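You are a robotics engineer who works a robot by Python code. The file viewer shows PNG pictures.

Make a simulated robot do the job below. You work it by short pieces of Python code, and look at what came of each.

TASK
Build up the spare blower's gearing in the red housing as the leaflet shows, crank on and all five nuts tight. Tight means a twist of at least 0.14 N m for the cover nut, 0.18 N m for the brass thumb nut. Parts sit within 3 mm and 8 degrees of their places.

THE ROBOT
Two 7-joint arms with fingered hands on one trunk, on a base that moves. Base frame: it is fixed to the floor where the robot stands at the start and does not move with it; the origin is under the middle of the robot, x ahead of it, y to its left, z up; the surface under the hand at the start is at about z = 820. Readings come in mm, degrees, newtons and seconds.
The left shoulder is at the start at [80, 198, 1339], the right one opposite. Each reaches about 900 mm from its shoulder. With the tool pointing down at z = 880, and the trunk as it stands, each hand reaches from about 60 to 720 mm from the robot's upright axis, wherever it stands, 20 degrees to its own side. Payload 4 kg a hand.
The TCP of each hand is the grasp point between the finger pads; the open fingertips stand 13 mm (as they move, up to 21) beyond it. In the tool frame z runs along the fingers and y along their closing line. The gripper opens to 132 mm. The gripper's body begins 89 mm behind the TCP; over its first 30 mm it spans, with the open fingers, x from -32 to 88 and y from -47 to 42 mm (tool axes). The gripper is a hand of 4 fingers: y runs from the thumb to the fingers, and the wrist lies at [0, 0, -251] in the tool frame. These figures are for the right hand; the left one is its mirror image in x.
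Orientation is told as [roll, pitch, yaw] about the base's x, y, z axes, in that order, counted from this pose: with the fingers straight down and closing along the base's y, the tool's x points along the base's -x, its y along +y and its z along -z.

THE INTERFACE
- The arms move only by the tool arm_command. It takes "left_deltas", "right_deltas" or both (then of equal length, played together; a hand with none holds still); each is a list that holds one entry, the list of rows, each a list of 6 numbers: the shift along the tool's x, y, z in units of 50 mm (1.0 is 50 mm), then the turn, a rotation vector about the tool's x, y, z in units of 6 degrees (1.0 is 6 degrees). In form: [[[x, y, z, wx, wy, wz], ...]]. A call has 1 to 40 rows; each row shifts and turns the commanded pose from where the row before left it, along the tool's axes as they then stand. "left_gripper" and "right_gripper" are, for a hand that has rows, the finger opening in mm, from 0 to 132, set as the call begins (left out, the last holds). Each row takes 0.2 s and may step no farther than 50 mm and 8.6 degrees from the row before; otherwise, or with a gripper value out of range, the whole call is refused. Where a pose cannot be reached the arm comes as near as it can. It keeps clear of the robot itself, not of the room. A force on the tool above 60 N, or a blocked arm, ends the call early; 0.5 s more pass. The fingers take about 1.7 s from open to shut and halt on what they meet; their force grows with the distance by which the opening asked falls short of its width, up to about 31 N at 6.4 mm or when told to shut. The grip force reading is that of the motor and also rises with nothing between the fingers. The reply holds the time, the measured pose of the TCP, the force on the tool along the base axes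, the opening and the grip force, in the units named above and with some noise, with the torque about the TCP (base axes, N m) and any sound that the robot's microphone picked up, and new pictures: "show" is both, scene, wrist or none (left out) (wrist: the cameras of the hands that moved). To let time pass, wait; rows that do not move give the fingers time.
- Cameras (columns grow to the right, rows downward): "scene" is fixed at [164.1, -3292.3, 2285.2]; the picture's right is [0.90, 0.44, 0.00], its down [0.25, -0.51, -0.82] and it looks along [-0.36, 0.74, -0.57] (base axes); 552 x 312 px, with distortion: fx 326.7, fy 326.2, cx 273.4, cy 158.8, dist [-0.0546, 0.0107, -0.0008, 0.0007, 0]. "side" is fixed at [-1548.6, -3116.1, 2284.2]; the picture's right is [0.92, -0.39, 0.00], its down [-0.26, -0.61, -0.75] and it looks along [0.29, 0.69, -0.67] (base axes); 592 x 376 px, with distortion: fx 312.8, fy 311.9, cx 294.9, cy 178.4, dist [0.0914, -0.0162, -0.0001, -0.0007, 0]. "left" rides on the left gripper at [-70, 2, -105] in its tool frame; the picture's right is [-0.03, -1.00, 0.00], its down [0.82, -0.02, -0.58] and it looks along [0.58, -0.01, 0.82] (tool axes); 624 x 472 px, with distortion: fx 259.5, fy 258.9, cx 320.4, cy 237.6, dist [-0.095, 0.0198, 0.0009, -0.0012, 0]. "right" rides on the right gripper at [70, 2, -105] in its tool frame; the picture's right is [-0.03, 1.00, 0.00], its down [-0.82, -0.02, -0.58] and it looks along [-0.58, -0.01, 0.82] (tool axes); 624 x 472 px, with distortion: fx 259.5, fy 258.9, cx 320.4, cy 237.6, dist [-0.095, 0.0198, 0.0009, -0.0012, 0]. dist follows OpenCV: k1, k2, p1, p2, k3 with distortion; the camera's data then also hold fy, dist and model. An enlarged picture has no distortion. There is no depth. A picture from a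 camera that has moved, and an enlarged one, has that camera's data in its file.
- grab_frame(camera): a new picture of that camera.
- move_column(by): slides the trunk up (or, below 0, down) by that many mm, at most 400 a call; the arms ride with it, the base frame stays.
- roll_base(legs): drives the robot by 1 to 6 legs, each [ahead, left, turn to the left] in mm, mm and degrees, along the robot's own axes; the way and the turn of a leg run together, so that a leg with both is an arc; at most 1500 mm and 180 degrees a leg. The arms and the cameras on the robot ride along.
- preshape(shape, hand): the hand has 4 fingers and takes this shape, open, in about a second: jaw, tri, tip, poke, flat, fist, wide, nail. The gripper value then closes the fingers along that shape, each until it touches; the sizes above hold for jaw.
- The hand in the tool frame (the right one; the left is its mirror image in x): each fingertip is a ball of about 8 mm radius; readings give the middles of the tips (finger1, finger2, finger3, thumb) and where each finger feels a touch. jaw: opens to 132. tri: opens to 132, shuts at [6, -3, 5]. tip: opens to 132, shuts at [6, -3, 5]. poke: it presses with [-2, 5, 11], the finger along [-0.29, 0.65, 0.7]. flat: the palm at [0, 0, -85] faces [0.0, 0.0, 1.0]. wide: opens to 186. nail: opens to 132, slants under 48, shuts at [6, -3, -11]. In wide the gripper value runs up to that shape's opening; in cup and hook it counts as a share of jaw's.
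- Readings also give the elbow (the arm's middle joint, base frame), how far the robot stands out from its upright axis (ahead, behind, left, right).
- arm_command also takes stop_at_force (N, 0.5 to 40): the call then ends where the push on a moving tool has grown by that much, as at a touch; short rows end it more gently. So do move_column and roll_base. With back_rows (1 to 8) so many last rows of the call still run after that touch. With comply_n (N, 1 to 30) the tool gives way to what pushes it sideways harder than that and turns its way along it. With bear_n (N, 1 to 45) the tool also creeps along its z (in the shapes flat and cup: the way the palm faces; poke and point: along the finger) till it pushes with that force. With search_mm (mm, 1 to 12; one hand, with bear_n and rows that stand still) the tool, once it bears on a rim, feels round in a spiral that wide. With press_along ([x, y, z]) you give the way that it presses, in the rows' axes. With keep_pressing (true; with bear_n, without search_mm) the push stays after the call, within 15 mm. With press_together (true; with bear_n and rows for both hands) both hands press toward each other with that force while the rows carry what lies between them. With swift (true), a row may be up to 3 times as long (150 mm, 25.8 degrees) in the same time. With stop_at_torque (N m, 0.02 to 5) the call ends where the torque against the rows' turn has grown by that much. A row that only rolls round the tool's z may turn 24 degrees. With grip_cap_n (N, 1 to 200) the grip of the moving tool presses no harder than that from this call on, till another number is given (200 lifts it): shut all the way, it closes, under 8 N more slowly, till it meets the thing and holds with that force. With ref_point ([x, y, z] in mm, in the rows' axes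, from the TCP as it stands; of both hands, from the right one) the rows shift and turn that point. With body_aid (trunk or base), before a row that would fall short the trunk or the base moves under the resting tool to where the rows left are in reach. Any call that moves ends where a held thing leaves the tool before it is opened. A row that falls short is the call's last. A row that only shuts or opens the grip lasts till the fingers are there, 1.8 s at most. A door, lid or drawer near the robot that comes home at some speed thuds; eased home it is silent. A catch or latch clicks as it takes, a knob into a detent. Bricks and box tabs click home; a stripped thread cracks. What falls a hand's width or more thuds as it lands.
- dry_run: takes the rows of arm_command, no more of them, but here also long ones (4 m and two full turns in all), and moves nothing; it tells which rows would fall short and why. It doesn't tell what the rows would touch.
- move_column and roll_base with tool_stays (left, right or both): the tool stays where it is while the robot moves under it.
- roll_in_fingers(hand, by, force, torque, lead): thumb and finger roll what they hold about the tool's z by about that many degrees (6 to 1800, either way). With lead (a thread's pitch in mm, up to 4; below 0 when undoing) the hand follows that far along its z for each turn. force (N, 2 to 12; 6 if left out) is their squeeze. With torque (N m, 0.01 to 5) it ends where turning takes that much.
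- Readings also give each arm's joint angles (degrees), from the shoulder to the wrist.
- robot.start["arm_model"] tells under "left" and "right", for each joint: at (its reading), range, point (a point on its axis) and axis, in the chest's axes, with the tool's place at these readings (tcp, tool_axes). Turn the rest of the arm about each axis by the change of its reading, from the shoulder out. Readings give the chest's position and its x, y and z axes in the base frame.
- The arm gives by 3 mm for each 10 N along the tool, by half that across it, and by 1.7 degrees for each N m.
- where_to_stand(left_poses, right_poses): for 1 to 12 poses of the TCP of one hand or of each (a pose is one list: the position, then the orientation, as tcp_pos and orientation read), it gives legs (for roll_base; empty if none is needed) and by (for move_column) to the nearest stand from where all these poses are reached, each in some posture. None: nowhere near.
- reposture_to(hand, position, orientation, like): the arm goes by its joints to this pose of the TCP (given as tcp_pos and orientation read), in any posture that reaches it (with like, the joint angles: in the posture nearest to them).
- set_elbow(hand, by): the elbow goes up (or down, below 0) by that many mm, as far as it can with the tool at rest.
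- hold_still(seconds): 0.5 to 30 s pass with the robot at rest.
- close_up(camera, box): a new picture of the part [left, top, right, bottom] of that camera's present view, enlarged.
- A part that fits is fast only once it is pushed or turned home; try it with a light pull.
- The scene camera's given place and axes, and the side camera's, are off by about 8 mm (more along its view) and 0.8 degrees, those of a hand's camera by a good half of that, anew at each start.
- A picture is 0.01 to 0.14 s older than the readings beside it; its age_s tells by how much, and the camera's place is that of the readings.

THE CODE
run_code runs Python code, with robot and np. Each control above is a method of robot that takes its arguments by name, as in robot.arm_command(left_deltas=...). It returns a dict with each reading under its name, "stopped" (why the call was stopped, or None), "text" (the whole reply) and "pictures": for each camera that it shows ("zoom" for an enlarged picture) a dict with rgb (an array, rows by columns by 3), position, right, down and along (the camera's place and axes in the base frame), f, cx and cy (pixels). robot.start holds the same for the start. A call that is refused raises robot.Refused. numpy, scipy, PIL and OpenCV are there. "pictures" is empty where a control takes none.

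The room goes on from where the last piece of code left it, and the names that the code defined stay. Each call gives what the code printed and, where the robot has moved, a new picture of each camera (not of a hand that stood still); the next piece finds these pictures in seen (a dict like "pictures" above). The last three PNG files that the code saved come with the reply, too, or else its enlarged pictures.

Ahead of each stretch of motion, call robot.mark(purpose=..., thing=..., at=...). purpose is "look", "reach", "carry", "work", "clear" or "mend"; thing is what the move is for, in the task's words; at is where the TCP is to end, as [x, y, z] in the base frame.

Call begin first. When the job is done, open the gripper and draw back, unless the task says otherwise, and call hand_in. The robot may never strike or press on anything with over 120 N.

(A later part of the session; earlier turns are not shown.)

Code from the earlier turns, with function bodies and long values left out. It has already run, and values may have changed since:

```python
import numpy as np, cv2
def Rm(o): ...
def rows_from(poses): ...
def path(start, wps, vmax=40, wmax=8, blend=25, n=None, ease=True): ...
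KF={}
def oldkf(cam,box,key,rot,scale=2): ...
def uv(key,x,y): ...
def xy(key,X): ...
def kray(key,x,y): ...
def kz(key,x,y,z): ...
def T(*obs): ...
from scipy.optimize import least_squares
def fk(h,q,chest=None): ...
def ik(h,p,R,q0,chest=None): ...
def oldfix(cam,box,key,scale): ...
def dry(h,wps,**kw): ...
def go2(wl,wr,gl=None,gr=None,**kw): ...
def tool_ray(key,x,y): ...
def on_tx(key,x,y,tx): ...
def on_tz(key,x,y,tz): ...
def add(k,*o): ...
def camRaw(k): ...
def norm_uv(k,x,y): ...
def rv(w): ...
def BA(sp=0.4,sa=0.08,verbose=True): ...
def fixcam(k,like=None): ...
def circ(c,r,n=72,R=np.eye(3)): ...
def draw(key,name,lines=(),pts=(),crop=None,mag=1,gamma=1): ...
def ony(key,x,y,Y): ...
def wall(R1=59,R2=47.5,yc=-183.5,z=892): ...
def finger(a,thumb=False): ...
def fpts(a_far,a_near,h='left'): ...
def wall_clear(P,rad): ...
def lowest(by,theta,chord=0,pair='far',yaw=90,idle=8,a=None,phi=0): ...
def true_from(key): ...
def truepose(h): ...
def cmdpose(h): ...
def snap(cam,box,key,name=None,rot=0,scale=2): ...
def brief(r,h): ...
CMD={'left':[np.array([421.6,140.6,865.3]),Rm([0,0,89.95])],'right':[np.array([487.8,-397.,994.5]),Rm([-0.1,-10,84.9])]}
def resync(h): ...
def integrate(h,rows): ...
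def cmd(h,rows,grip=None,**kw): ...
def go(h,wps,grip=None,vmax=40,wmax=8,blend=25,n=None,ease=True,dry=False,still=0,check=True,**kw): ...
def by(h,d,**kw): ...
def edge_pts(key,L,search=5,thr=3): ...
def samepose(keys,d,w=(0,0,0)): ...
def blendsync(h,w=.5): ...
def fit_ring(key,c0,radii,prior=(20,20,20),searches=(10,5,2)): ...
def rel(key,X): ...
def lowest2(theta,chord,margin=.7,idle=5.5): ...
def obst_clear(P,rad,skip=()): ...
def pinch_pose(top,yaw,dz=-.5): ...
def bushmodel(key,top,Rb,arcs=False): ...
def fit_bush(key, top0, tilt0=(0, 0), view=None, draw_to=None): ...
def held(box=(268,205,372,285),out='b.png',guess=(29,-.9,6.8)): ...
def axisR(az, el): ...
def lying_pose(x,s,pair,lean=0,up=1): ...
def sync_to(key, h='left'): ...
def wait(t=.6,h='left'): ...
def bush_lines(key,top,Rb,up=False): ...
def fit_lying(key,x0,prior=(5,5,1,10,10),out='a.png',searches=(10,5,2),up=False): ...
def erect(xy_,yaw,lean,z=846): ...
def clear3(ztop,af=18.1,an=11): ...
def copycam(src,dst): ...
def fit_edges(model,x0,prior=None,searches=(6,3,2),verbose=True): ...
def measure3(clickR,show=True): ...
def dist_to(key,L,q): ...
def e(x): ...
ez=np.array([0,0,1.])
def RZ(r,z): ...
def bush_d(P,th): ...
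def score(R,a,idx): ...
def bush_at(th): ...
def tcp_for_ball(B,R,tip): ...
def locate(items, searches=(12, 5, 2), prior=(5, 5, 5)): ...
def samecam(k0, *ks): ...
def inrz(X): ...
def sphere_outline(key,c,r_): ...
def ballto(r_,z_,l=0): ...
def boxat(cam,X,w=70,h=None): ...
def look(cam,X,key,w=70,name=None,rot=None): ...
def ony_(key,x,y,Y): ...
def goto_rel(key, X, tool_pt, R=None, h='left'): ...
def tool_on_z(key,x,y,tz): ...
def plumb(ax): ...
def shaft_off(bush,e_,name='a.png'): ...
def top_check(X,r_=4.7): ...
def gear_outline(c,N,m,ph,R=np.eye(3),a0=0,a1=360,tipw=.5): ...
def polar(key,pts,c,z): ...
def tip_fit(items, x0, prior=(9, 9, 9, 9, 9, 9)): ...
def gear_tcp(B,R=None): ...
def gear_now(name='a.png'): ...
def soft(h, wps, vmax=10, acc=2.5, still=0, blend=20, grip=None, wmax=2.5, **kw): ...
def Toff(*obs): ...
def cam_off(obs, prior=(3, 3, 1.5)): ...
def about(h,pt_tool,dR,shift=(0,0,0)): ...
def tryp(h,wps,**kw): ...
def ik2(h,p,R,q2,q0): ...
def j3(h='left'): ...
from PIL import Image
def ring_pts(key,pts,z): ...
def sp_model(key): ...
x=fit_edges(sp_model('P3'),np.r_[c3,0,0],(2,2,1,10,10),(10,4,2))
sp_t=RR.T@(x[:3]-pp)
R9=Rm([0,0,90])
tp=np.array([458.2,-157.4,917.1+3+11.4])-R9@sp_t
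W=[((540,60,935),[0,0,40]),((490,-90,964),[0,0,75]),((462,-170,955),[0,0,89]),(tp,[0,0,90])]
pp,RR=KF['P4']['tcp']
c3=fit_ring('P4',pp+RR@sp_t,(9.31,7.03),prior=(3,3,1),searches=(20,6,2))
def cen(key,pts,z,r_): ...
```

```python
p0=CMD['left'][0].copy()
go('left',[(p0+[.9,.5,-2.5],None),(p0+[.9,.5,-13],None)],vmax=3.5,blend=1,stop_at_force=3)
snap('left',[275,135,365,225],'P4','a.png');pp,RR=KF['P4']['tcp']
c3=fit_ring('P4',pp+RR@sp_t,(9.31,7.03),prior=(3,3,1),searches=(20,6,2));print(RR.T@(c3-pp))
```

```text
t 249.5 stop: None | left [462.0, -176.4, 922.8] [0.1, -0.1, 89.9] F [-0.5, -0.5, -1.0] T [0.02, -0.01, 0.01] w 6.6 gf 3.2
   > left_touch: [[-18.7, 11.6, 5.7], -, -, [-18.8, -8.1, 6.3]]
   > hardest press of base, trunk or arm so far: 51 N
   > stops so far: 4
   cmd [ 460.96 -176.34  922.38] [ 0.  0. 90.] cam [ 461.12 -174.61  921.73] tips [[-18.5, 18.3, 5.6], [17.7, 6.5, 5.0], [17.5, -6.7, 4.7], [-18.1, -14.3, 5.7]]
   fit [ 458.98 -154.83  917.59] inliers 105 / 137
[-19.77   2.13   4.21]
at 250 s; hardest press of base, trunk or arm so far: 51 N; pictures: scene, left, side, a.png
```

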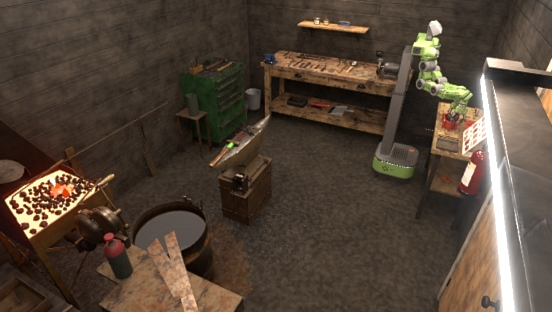

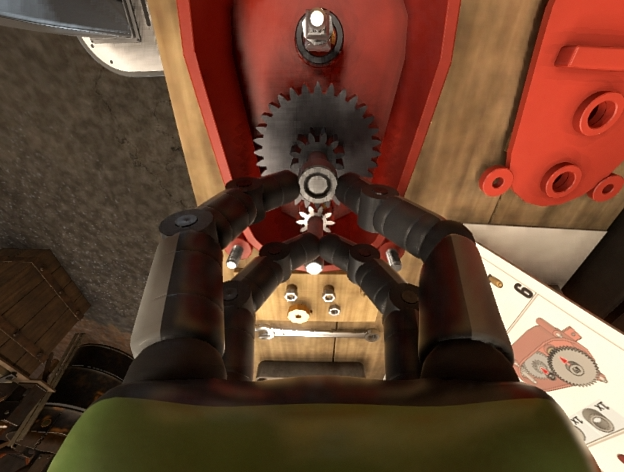

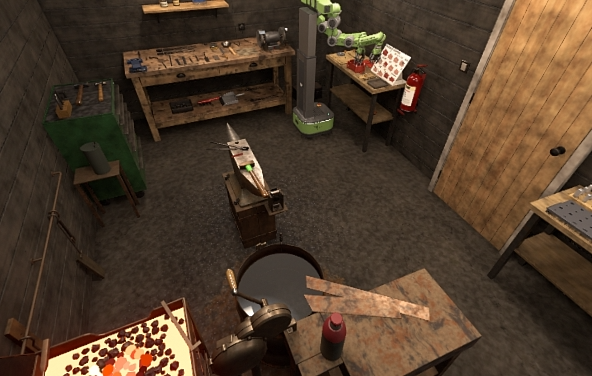

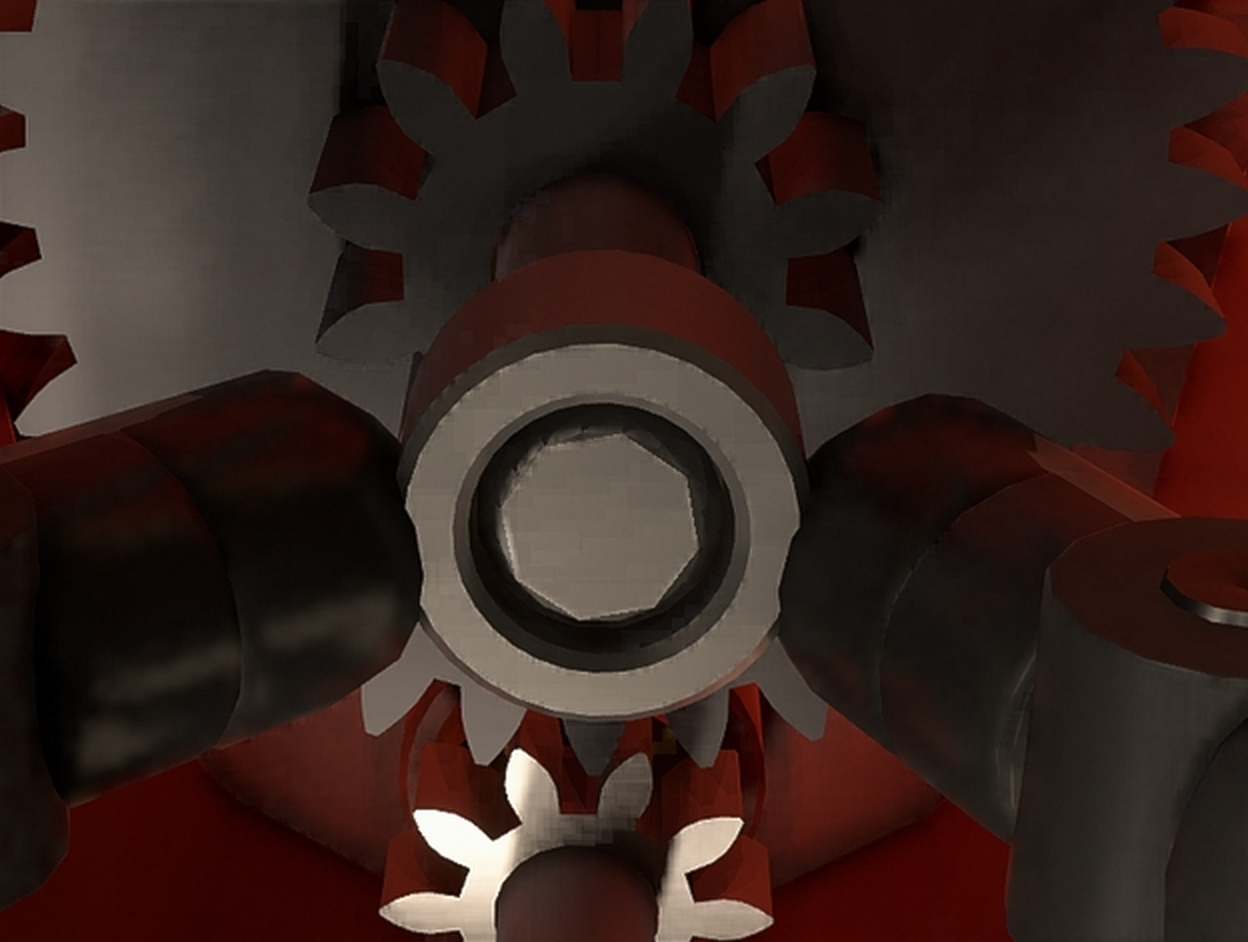

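```python
go('left',[((460.5,-176.9,894.3),None)],vmax=6,stop_at_force=3)
snap('left',[275,135,365,225],'P4','a.png');pp,RR=KF['P4']['tcp']
c3=fit_ring('P4',pp+RR@sp_t,(9.31,7.03),prior=(3,3,1),searches=(20,6,2));print(RR.T@(c3-pp))
snap('left',[240,0,400,160],'P5','b.png')
```

```text
t 251.3 stop: None | left [459.8, -177.3, 895.0] [0.1, 0.0, 89.9] F [0.0, -1.2, 1.5] T [0.01, 0.04, 0.01] w 6.6 gf 3.3
   > left_touch: [[-18.3, 13.5, 7.3], -, -, [-19.6, -8.0, 5.5]]
   > hardest press of base, trunk or arm so far: 51 N
   > stops so far: 4
   cmd [ 460.5 -176.9  894.3] [ 0.  0. 90.] cam [ 460.6  -176.18  894.54] tips [[-18.1, 18.0, 4.7], [17.7, 6.5, 5.0], [17.5, -6.7, 4.7], [-18.1, -14.3, 5.7]]
   fit [ 458.49 -156.65  890.57] inliers 62 / 94
[-19.52   2.06   4.03]
at 251 s; hardest press of base, trunk or arm so far: 51 N; pictures: scene, left, side, a.png, b.png
```

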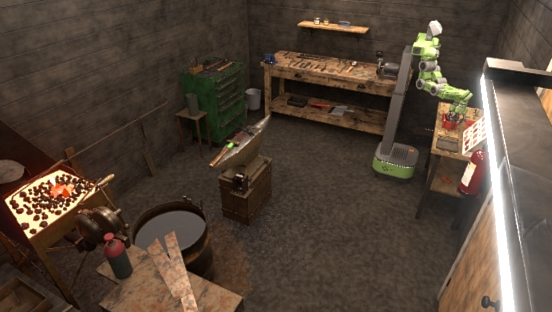

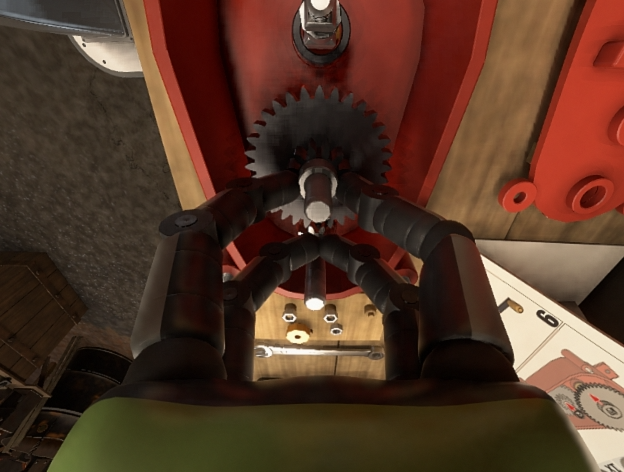

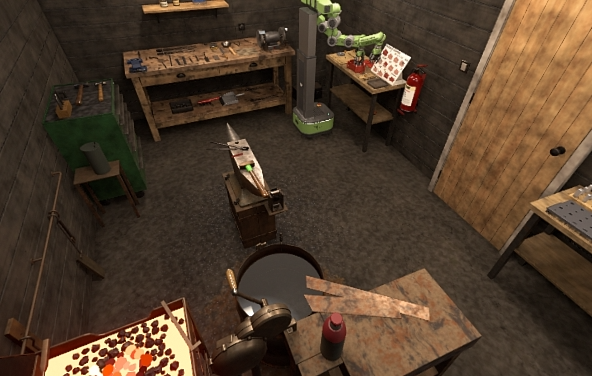

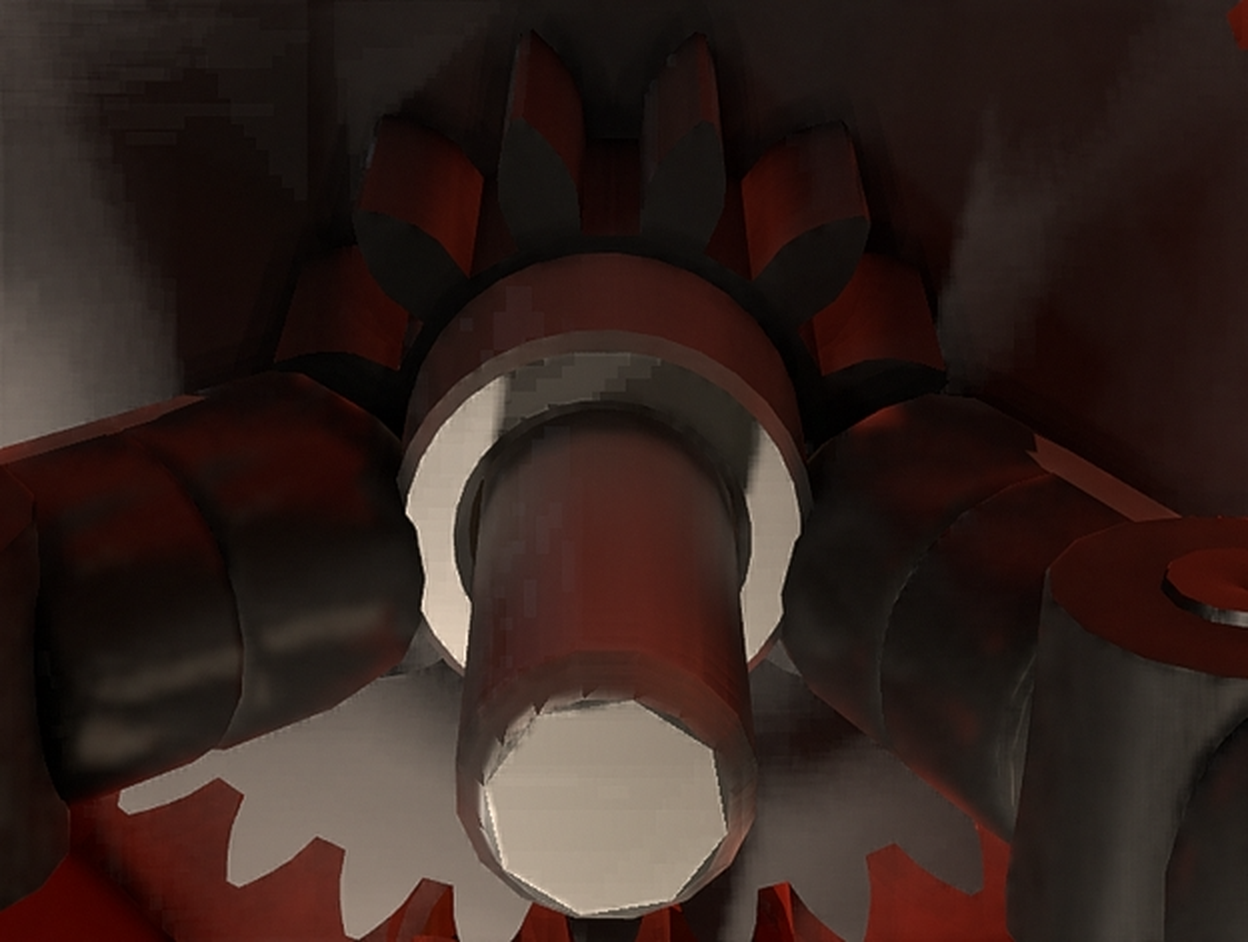

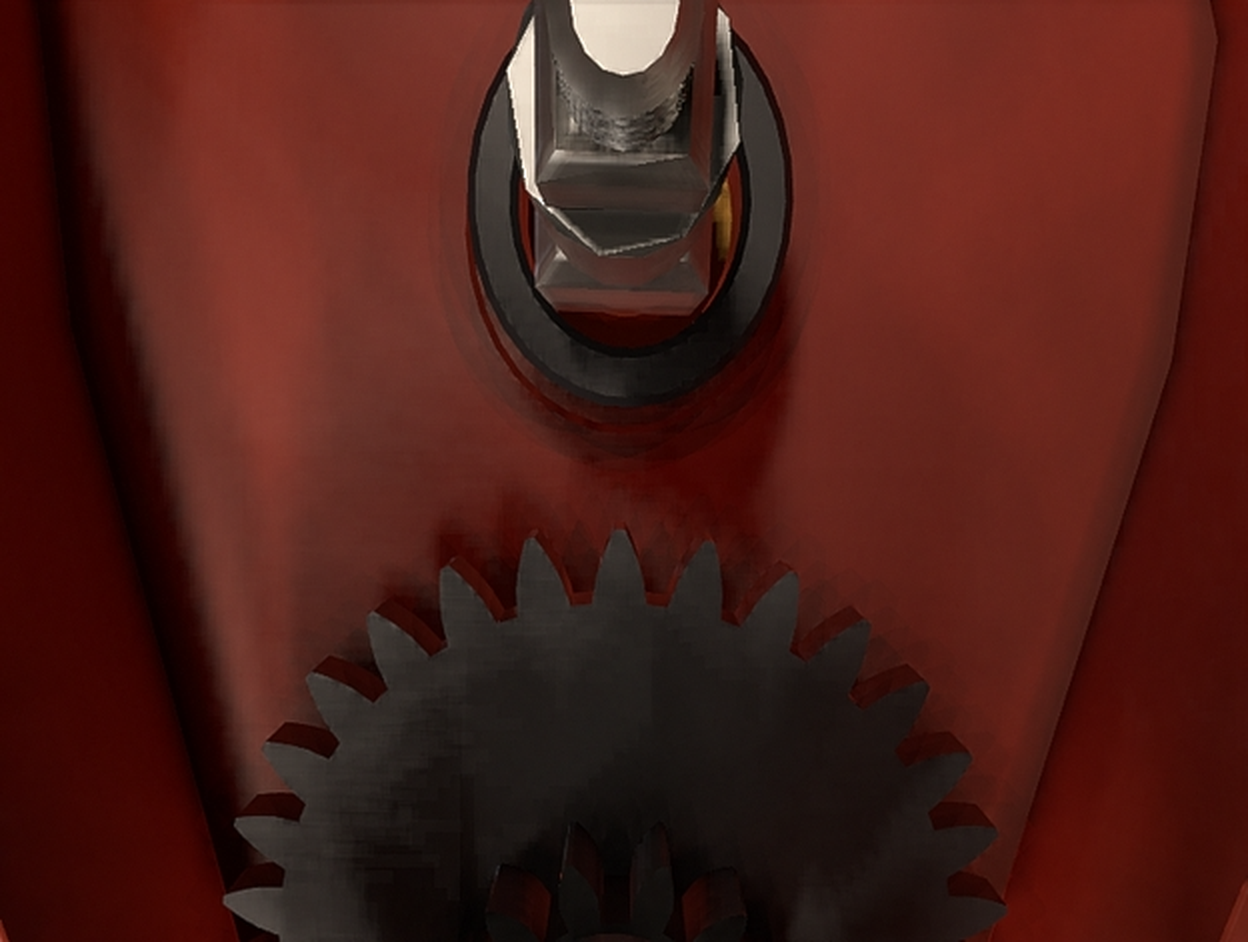

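```python
robot.mark(purpose='clear',thing='steel spacer',at=[460.5,-176.9,958])
rows=[[0.]*6]+rows_from(path(CMD['left'],[((460.5,-176.9,958),None)],30,8,5))
cmd('left',rows,grip=24)
snap('left',[260,85,380,205],'P6','a.png')
snap('left',[280,15,360,95],'P7','c.png')
robot.mark(purpose='reach',thing='big gear',at=[504,303,874])
W=[((470,-60,964),None),((502,270,900),None),((504,303,874),None)]
go('left',W,grip=24,vmax=45,blend=25,still=2)
print(j3())
snap('left',[200,80,440,320],'B1','b.png')
```

```text
t 253.5 stop: None | left [460.9, -176.8, 957.2] [0.1, 0.0, 89.9] F [0.1, -0.1, -0.3] T [0.0, 0.0, -0.01] w 24.4 gf 0.0
   > hardest press of base, trunk or arm so far: 51 N
   > stops so far: 4
   cmd [ 460.5 -176.9  958. ] [ 0.  0. 90.] cam [ 461.58 -176.28  956.75] tips [[-18.6, 20.2, 4.9], [17.9, 20.5, 5.2], [17.9, -19.7, 5.4], [-17.2, -20.1, 4.4]]
t 257.0 stop: None | left [503.5, 304.0, 874.5] [0.1, 0.0, 89.9] F [-0.5, 0.2, 0.6] T [0.0, 0.02, 0.03] w 24.4 gf 0.0
   > left_mean force: [-0.11, 0.11, 0.09]
   > right_mean force: [0.05, 0.13, 0.13]
   > hardest press of base, trunk or arm so far: 51 N
   > stops so far: 4
   cmd [504. 303. 874.] [ 0.  0. 90.] cam [504.8  304.57 874.31] tips [[-18.6, 20.2, 4.9], [17.9, 20.5, 5.2], [17.9, -19.7, 5.4], [-17.2, -20.1, 4.4]]
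[  74.  286. 1181.]
at 257 s; hardest press of base, trunk or arm so far: 51 N; pictures: scene, left, side, a.png, c.png, b.png
```

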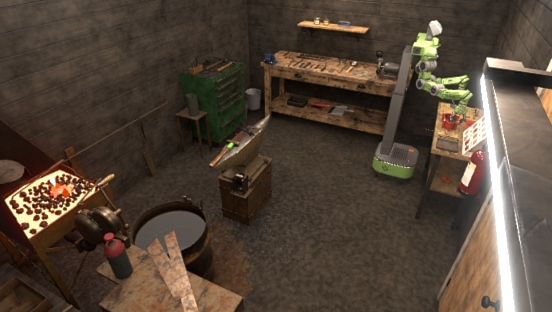

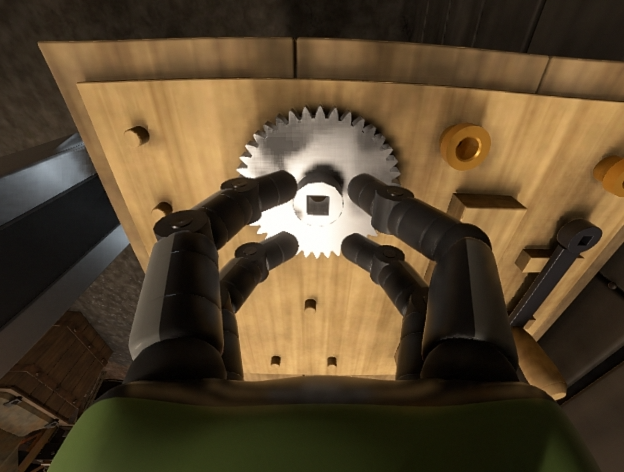

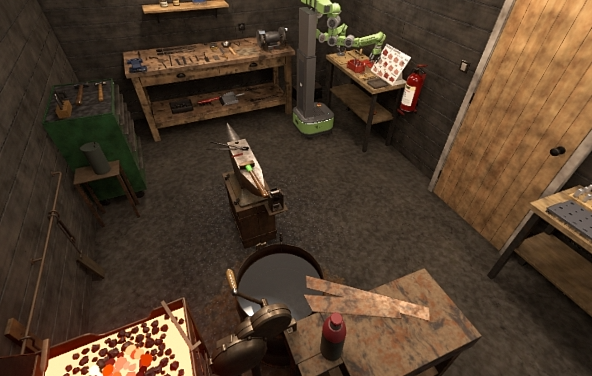

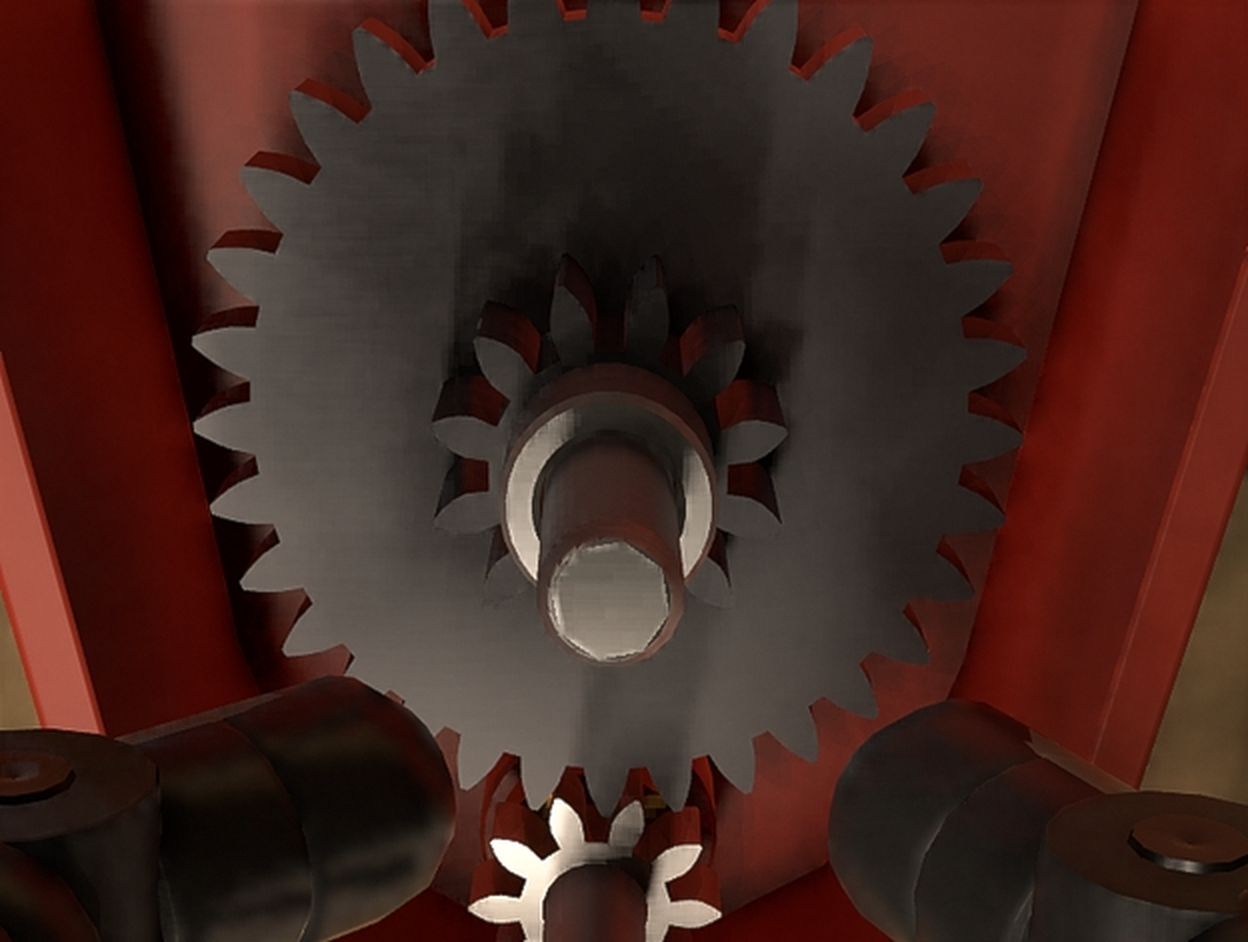

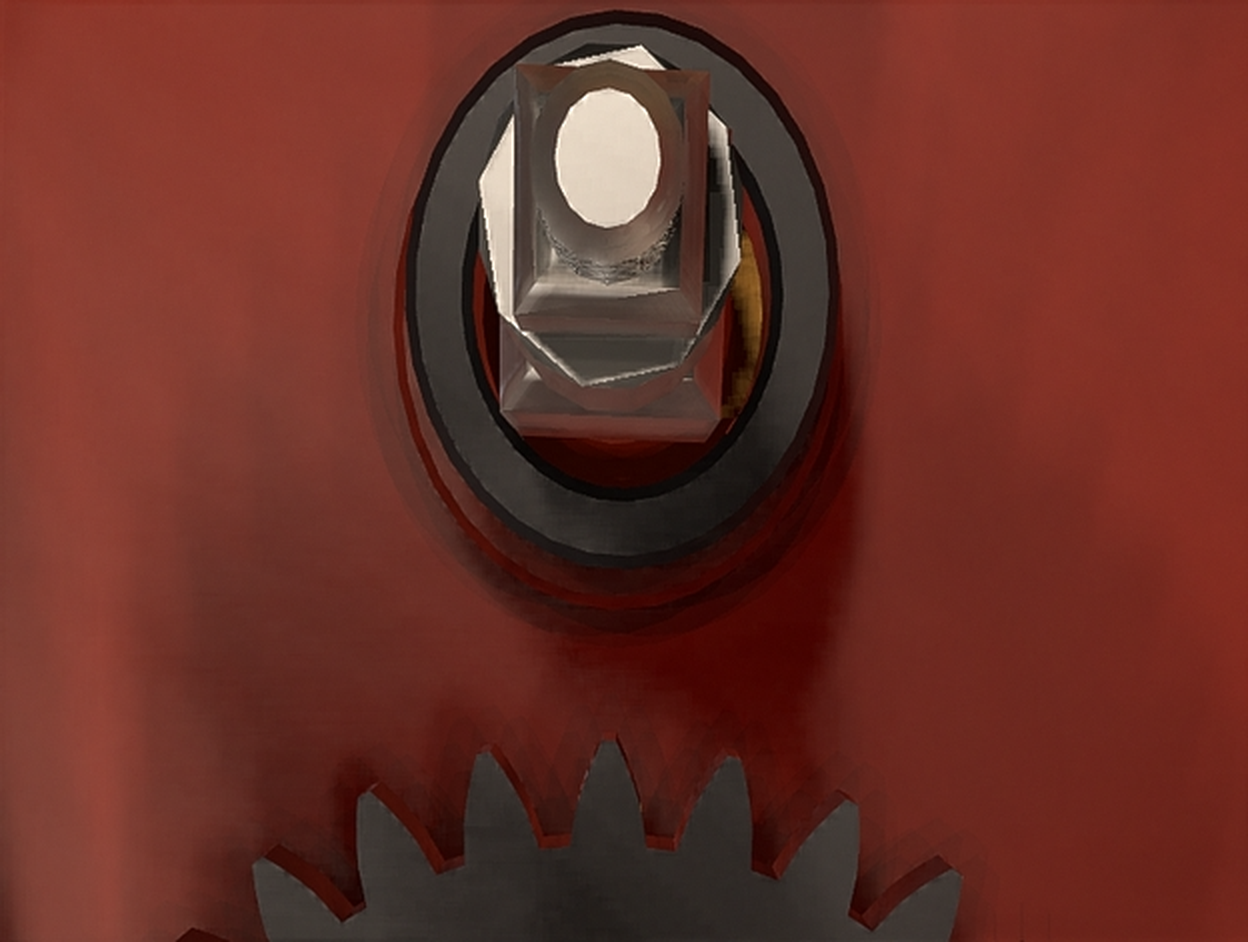

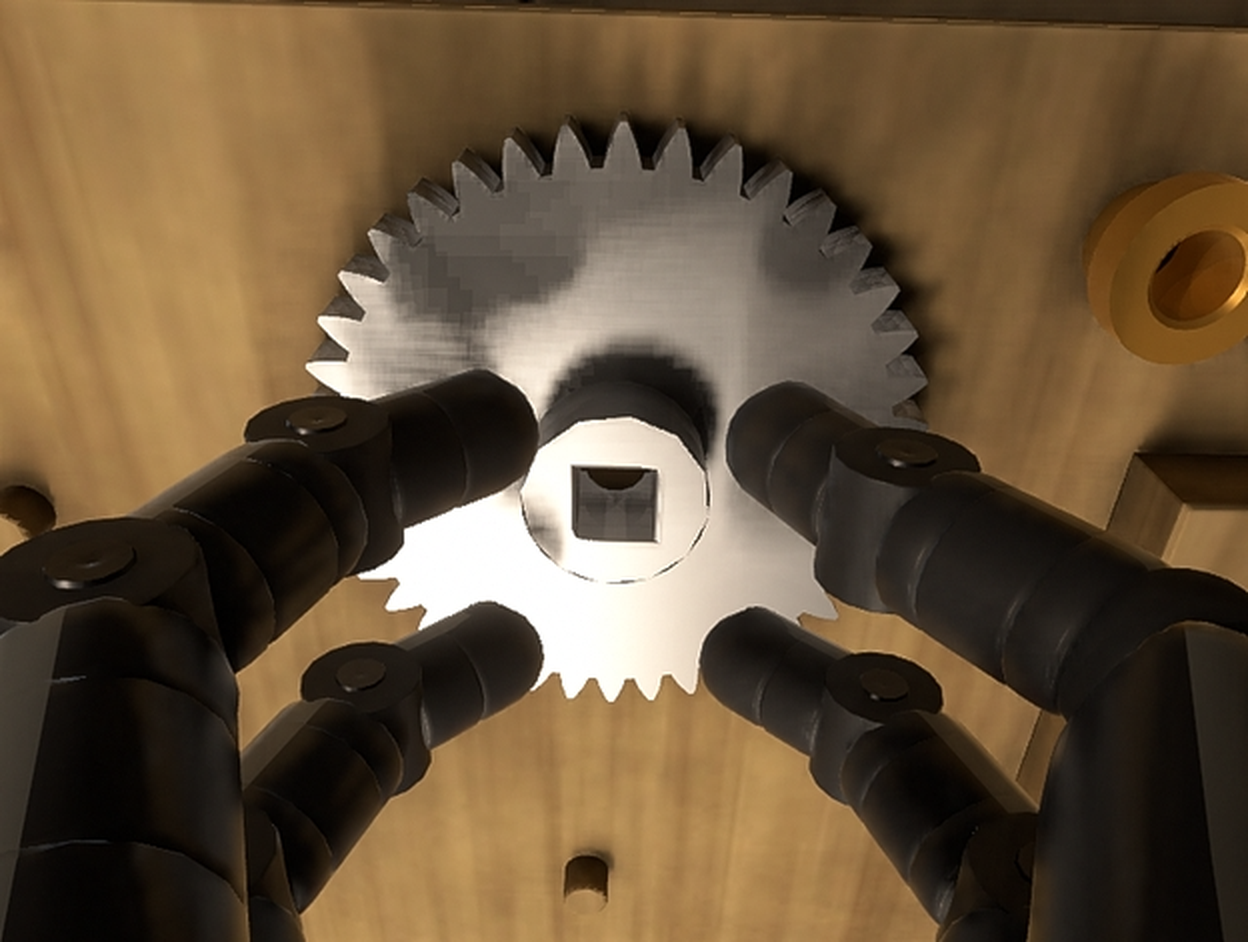

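```python
xc=tip_fit([('P6',np.array([(432,428),(434,521),(475,339),(746,344),(787,434),(781,529)]),17.5,12,15,0),('P6',np.array([(354,33),(290,97),(240,173),(206,255),(192,342),(193,428),(209,511),(240,586),(284,652),(464,792),(535,811),(607,819),(678,812),(747,793),(873,718),(1004,524),(1023,440),(1027,354),(1014,265),(983,183),(934,106),(873,41)]),42.5,32,0,-15.8)],np.array([457.9,-157.8,879.3,0,0,0.]))
for q in [(517,315),(697,322),(518,64),(710,72)]: print(kz('P7',*q,925.5))
for q in [(503,410),(721,417)]: print(kz('P7',*q,889.5))
print('top',kz('P7',608,158,937), 'spacer',kz('P7',621,288,868.7))
GP=np.array([(305,368),(318,319),(339,275),(369,232),(408,195),(453,163),(505,140),(565,123),(625,120),(685,128),(742,146),(792,172),(836,205),(872,245),(901,290),(919,337),(929,385),(357,576),(386,608),(571,699),(611,702),(651,700),(691,694),(836,617)],float)
xg=tip_fit([('B1',GP,52.5,40,0,0)],np.array([504,303,837.5,0,0,0.]),prior=(9,9,9,.5,.5,9))
for z in (851,852,853): print(z,ring_pts('B1',[(522,497),(600,421),(640,419),(709,485),(707,520),(610,583),(560,567),(672,565)],z),[kz('B1',*q,z)[:2] for q in [(572,464),(659,467),(657,544),(572,541)]])
```

```text
fit [ 459.4  -157.64  878.36   -0.11   -0.08    0.52] rms px 1.3
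[454.74 -96.6  925.5 ]
[462.35 -96.65 925.5 ]
[454.78 -88.69 925.5 ]
[462.55 -88.74 925.5 ]
[452.98 -98.79 889.5 ]
[464.71 -98.8  889.5 ]
top [458.5  -92.48 937.  ] spacer [459.26 -92.35 868.7 ]
   fit [503.16 302.39 836.63   0.24  -0.17  -0.23] rms px 1.1
851 (array([503.15, 302.88,  14.71]), np.float64(0.3522982439170548)) [array([496.28, 309.85]), array([509.62, 309.63]), array([509.91, 295.87]), array([496.16, 296.15])]
852 (array([503.14, 303.43,  14.6 ]), np.float64(0.3496815175818071)) [array([496.32, 310.35]), array([509.57, 310.13]), array([509.85, 296.47]), array([496.21, 296.75])]
853 (array([503.13, 303.99,  14.49]), np.float64(0.3470647911746525)) [array([496.36, 310.85]), array([509.51, 310.63]), array([509.79, 297.07]), array([496.25, 297.35])]
at 257 s; hardest press of base, trunk or arm so far: 51 N; pictures: none, as the robot has not moved
```

```python
tgt=goto_rel('B1',(503.15,302.8,850.2),(0,0.2,0));print(tgt)
go('left',[(tgt+[0,0,8],None),(tgt,None)],vmax=7,grip=16,blend=3,stop_at_force=3,still=1)
snap('left',[260,160,380,280],'B2','a.png');pp,RR=KF['B2']['tcp']
ch=fit_ring('B2',np.array([503.15,303,851.5]),(14.65,),prior=(3,3,.1),searches=(20,6,3));print(RR.T@(ch-pp))
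draw('B2','a.png',[circ(ch,14.65)])
```

```text
[502.55 301.23 849.89]
t 258.9 stop: stopped in row 6 (left hand): the force on the tool changed by as much as was asked; the commanded pose now lies on the row's line, as far along as the tool got | left [504.0, 300.4, 853.4] [0.2, -0.1, 89.9] F [-1.0, -0.8, 2.3] T [0.07, 0.03, 0.01] w 15.8 gf 0.1
   > left_touch: [[-16.7, 15.5, 14.7], -, -, -]
   > hardest press of base, trunk or arm so far: 51 N
   > stops so far: 4
   > stopped in row 6 (left hand): the force on the tool changed by as much as was asked; the commanded pose now lies on the row's line, as far along as the tool got
   resynced
   cmd [503.63 300.86 853.07] [ 0.2 -0.1 89.9] cam [502.77 301.94 852.29] tips [[-17.8, 16.3, 5.2], [17.9, 15.9, 4.9], [18.2, -16.3, 5.2], [-17.4, -16.3, 5.5]]
   fit [502.22 303.28 851.47] inliers 26 / 73
[-1.34  0.54  0.83]
at 259 s; hardest press of base, trunk or arm so far: 51 N; pictures: scene, left, side, a.png
```

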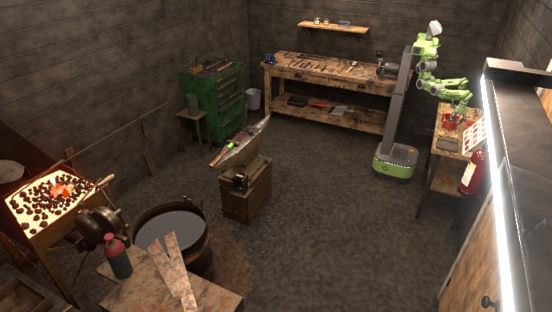

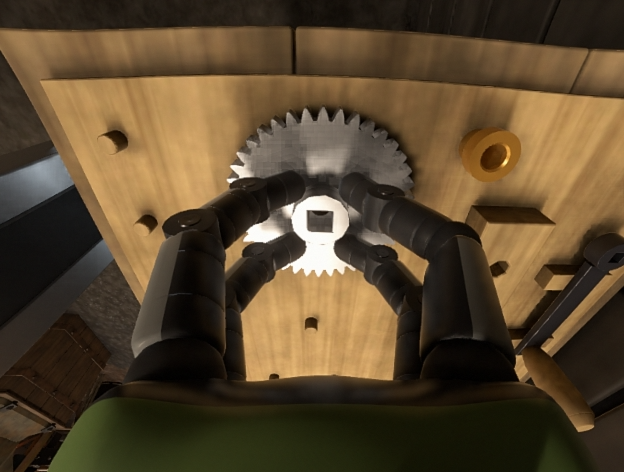

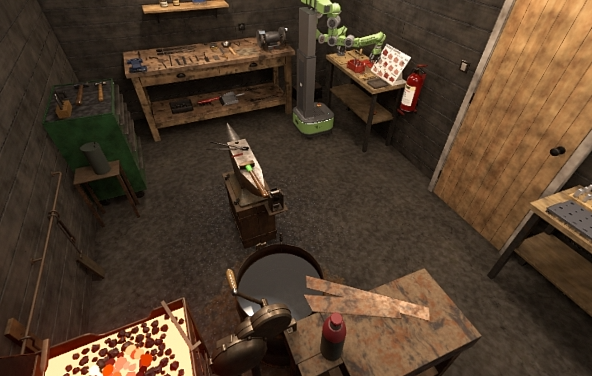

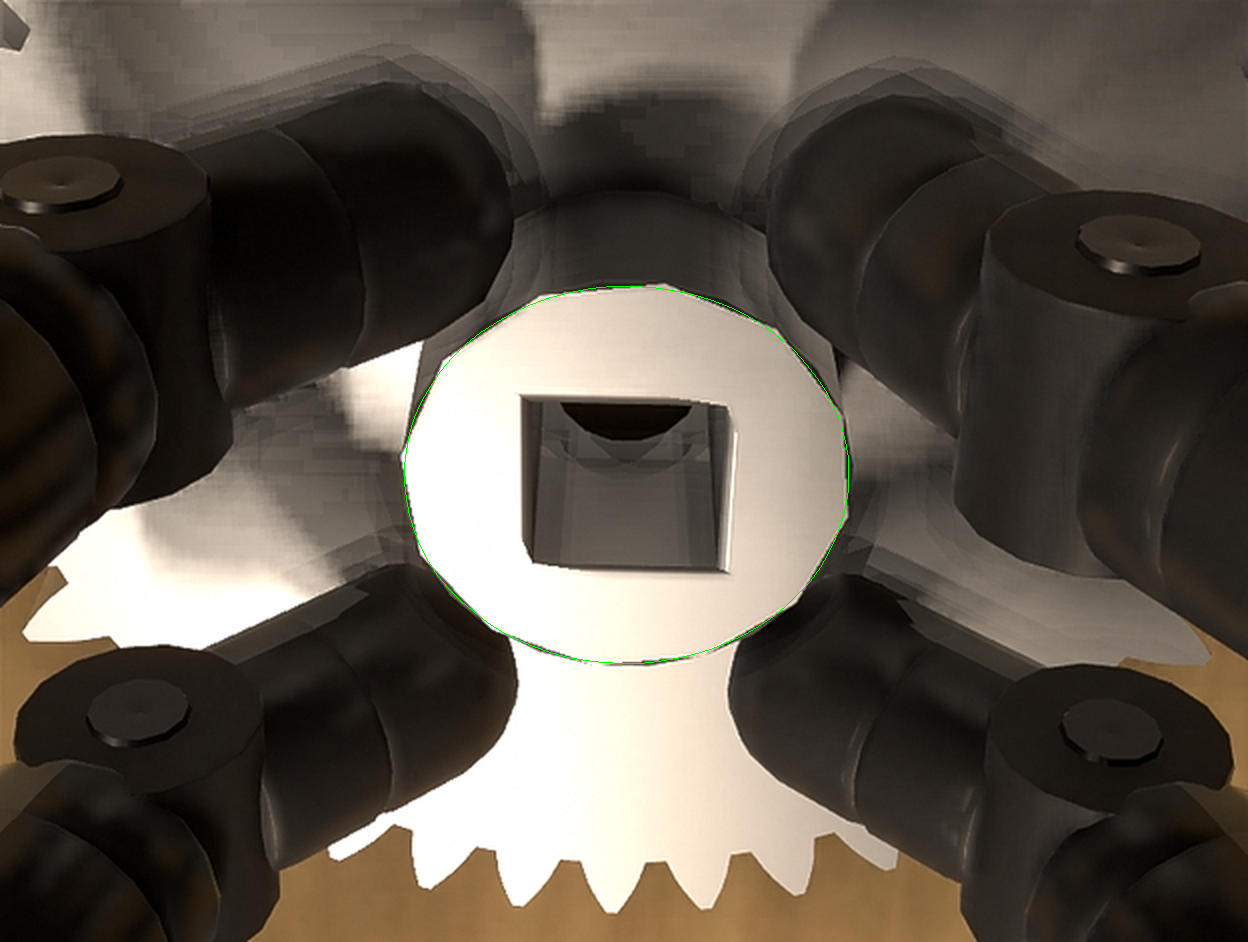

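```python
cmd('left',[[-1.0/50,0,0,0,0,0]]+[[0.]*6]*5,grip=0,grip_cap_n=200,bear_n=3)
snap('left',[260,160,380,280],'B2','a.png');pp,RR=KF['B2']['tcp']
ch=fit_ring('B2',np.array([503.15,303,851.5]),(14.65,),prior=(3,3,.1),searches=(20,6,3));print(RR.T@(ch-pp))
draw('B2','a.png',[circ(ch,14.65)])
```

```text
t 260.6 stop: None | left [503.2, 301.8, 851.5] [0.0, 0.1, 90.0] F [-1.7, -0.2, 2.5] T [-0.07, 0.01, -0.04] w 3.4 gf 30.8
   > left_mean force: [-0.64, -0.41, 1.67]
   > left_touch: [-, [15.9, 1.8, 5.4], [15.2, -2.7, 7.7], -]
   > right_mean force: [0.13, -0.04, -0.22]
   > hardest press of base, trunk or arm so far: 51 N
   > stops so far: 4
   resynced
   cmd [503.16 301.69 851.26] [ 0.   0.1 90. ] cam [503.07 301.44 850.71] tips [[-18.0, 7.7, 2.9], [17.9, 3.8, 3.4], [17.8, -6.4, 3.9], [-20.4, -1.6, 1.0]]
   fit [503.88 302.18 851.45] inliers 16 / 46
[-0.74 -0.82 -0.74]
at 261 s; hardest press of base, trunk or arm so far: 51 N; pictures: scene, left, side, a.png
```

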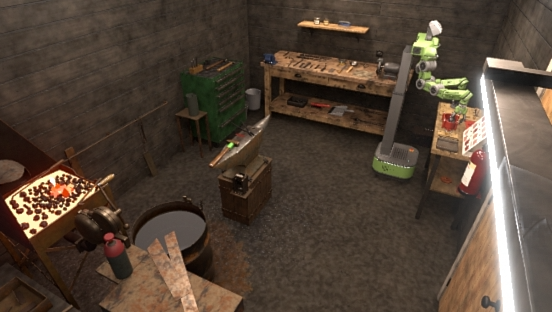

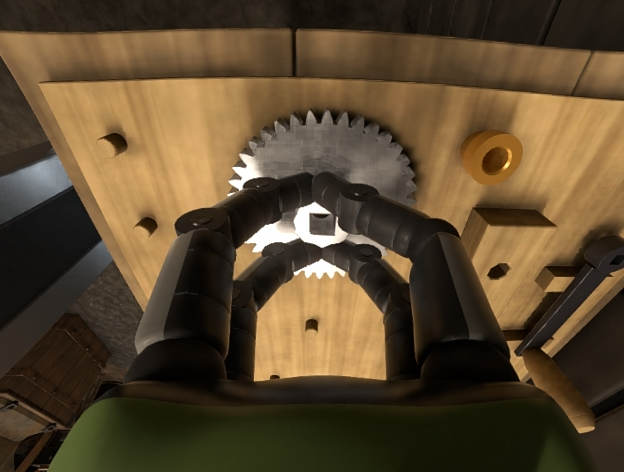

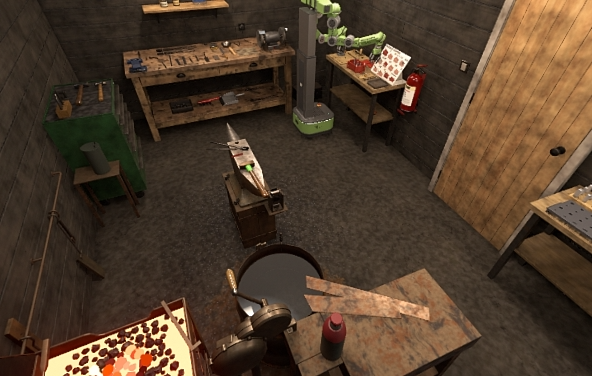

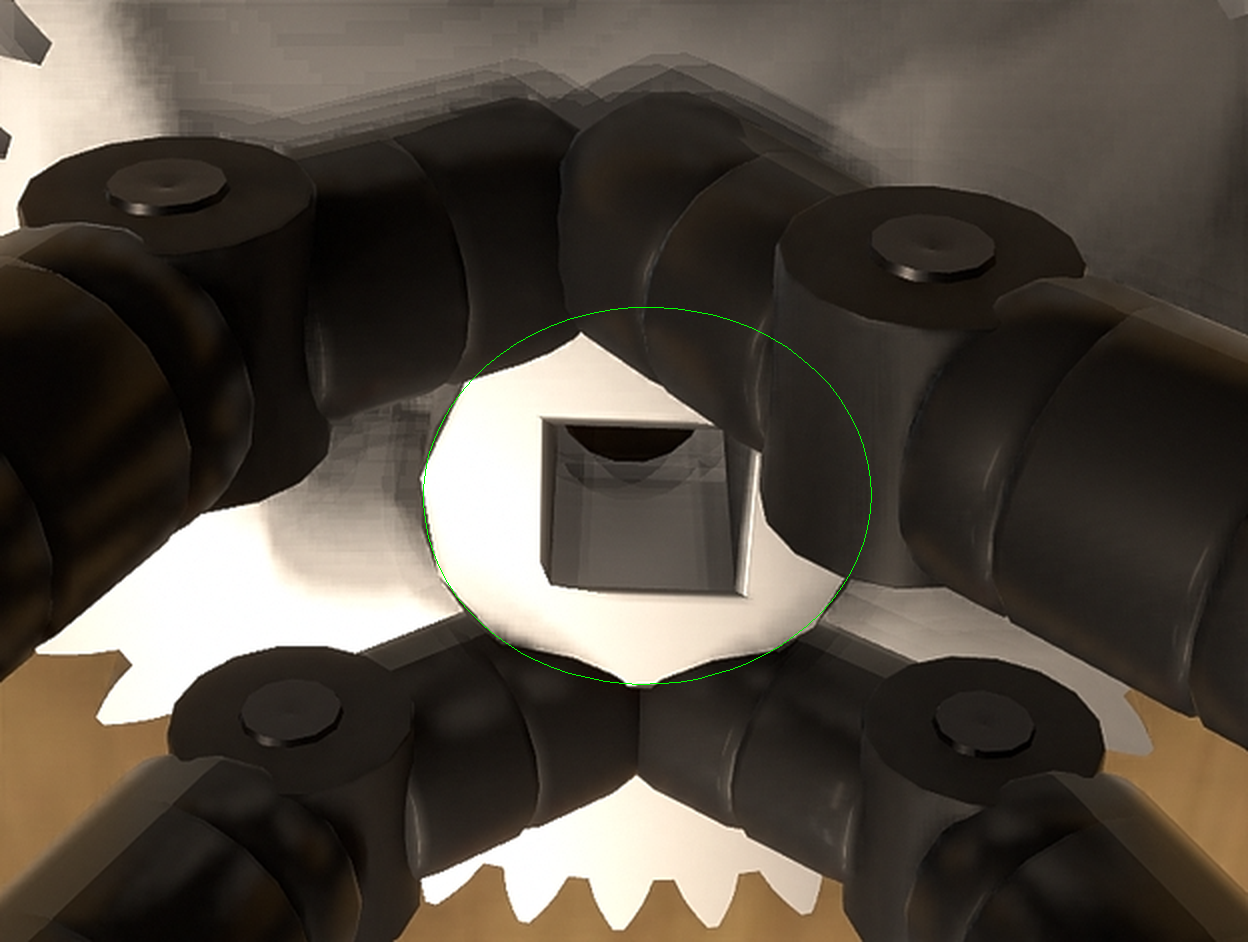

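```python
robot.mark(purpose='carry',thing='big gear',at=[457.9,-92.5,892])
snap('left',[220,90,420,290],'B3')
soft('left',[(CMD['left'][0]+[0,0,9.5],None)],vmax=3,acc=1,still=3)
snap('left',[220,90,420,290],'B4','a.png')
Image.fromarray(np.hstack([KF['B3']['rgb'],KF['B4']['rgb']])).save('b.png')
```

```text
t 262.9 stop: None | left [502.4, 302.6, 857.2] [0.2, 0.0, 90.0] F [-2.0, 0.6, -6.4] T [-0.03, 0.07, 0.02] w 0.0 gf 31.8
   > left_mean force: [-1.99, -0.29, -5.98]
   > left_touch: [-, -, [16.2, -2.9, 6.4], -]
   > right_mean force: [0.14, 0.02, -0.16]
   > hardest press of base, trunk or arm so far: 51 N
   > stops so far: 4
   cmd [503.16 301.69 860.76] [ 0.   0.1 90. ] cam [502.2  303.73 857.7 ] tips [[-18.1, 8.9, 4.9], [18.1, 4.5, 5.1], [18.4, -6.9, 6.2], [-19.8, -1.1, 3.3]]
at 263 s; hardest press of base, trunk or arm so far: 51 N; pictures: scene, left, side, a.png, b.png
```

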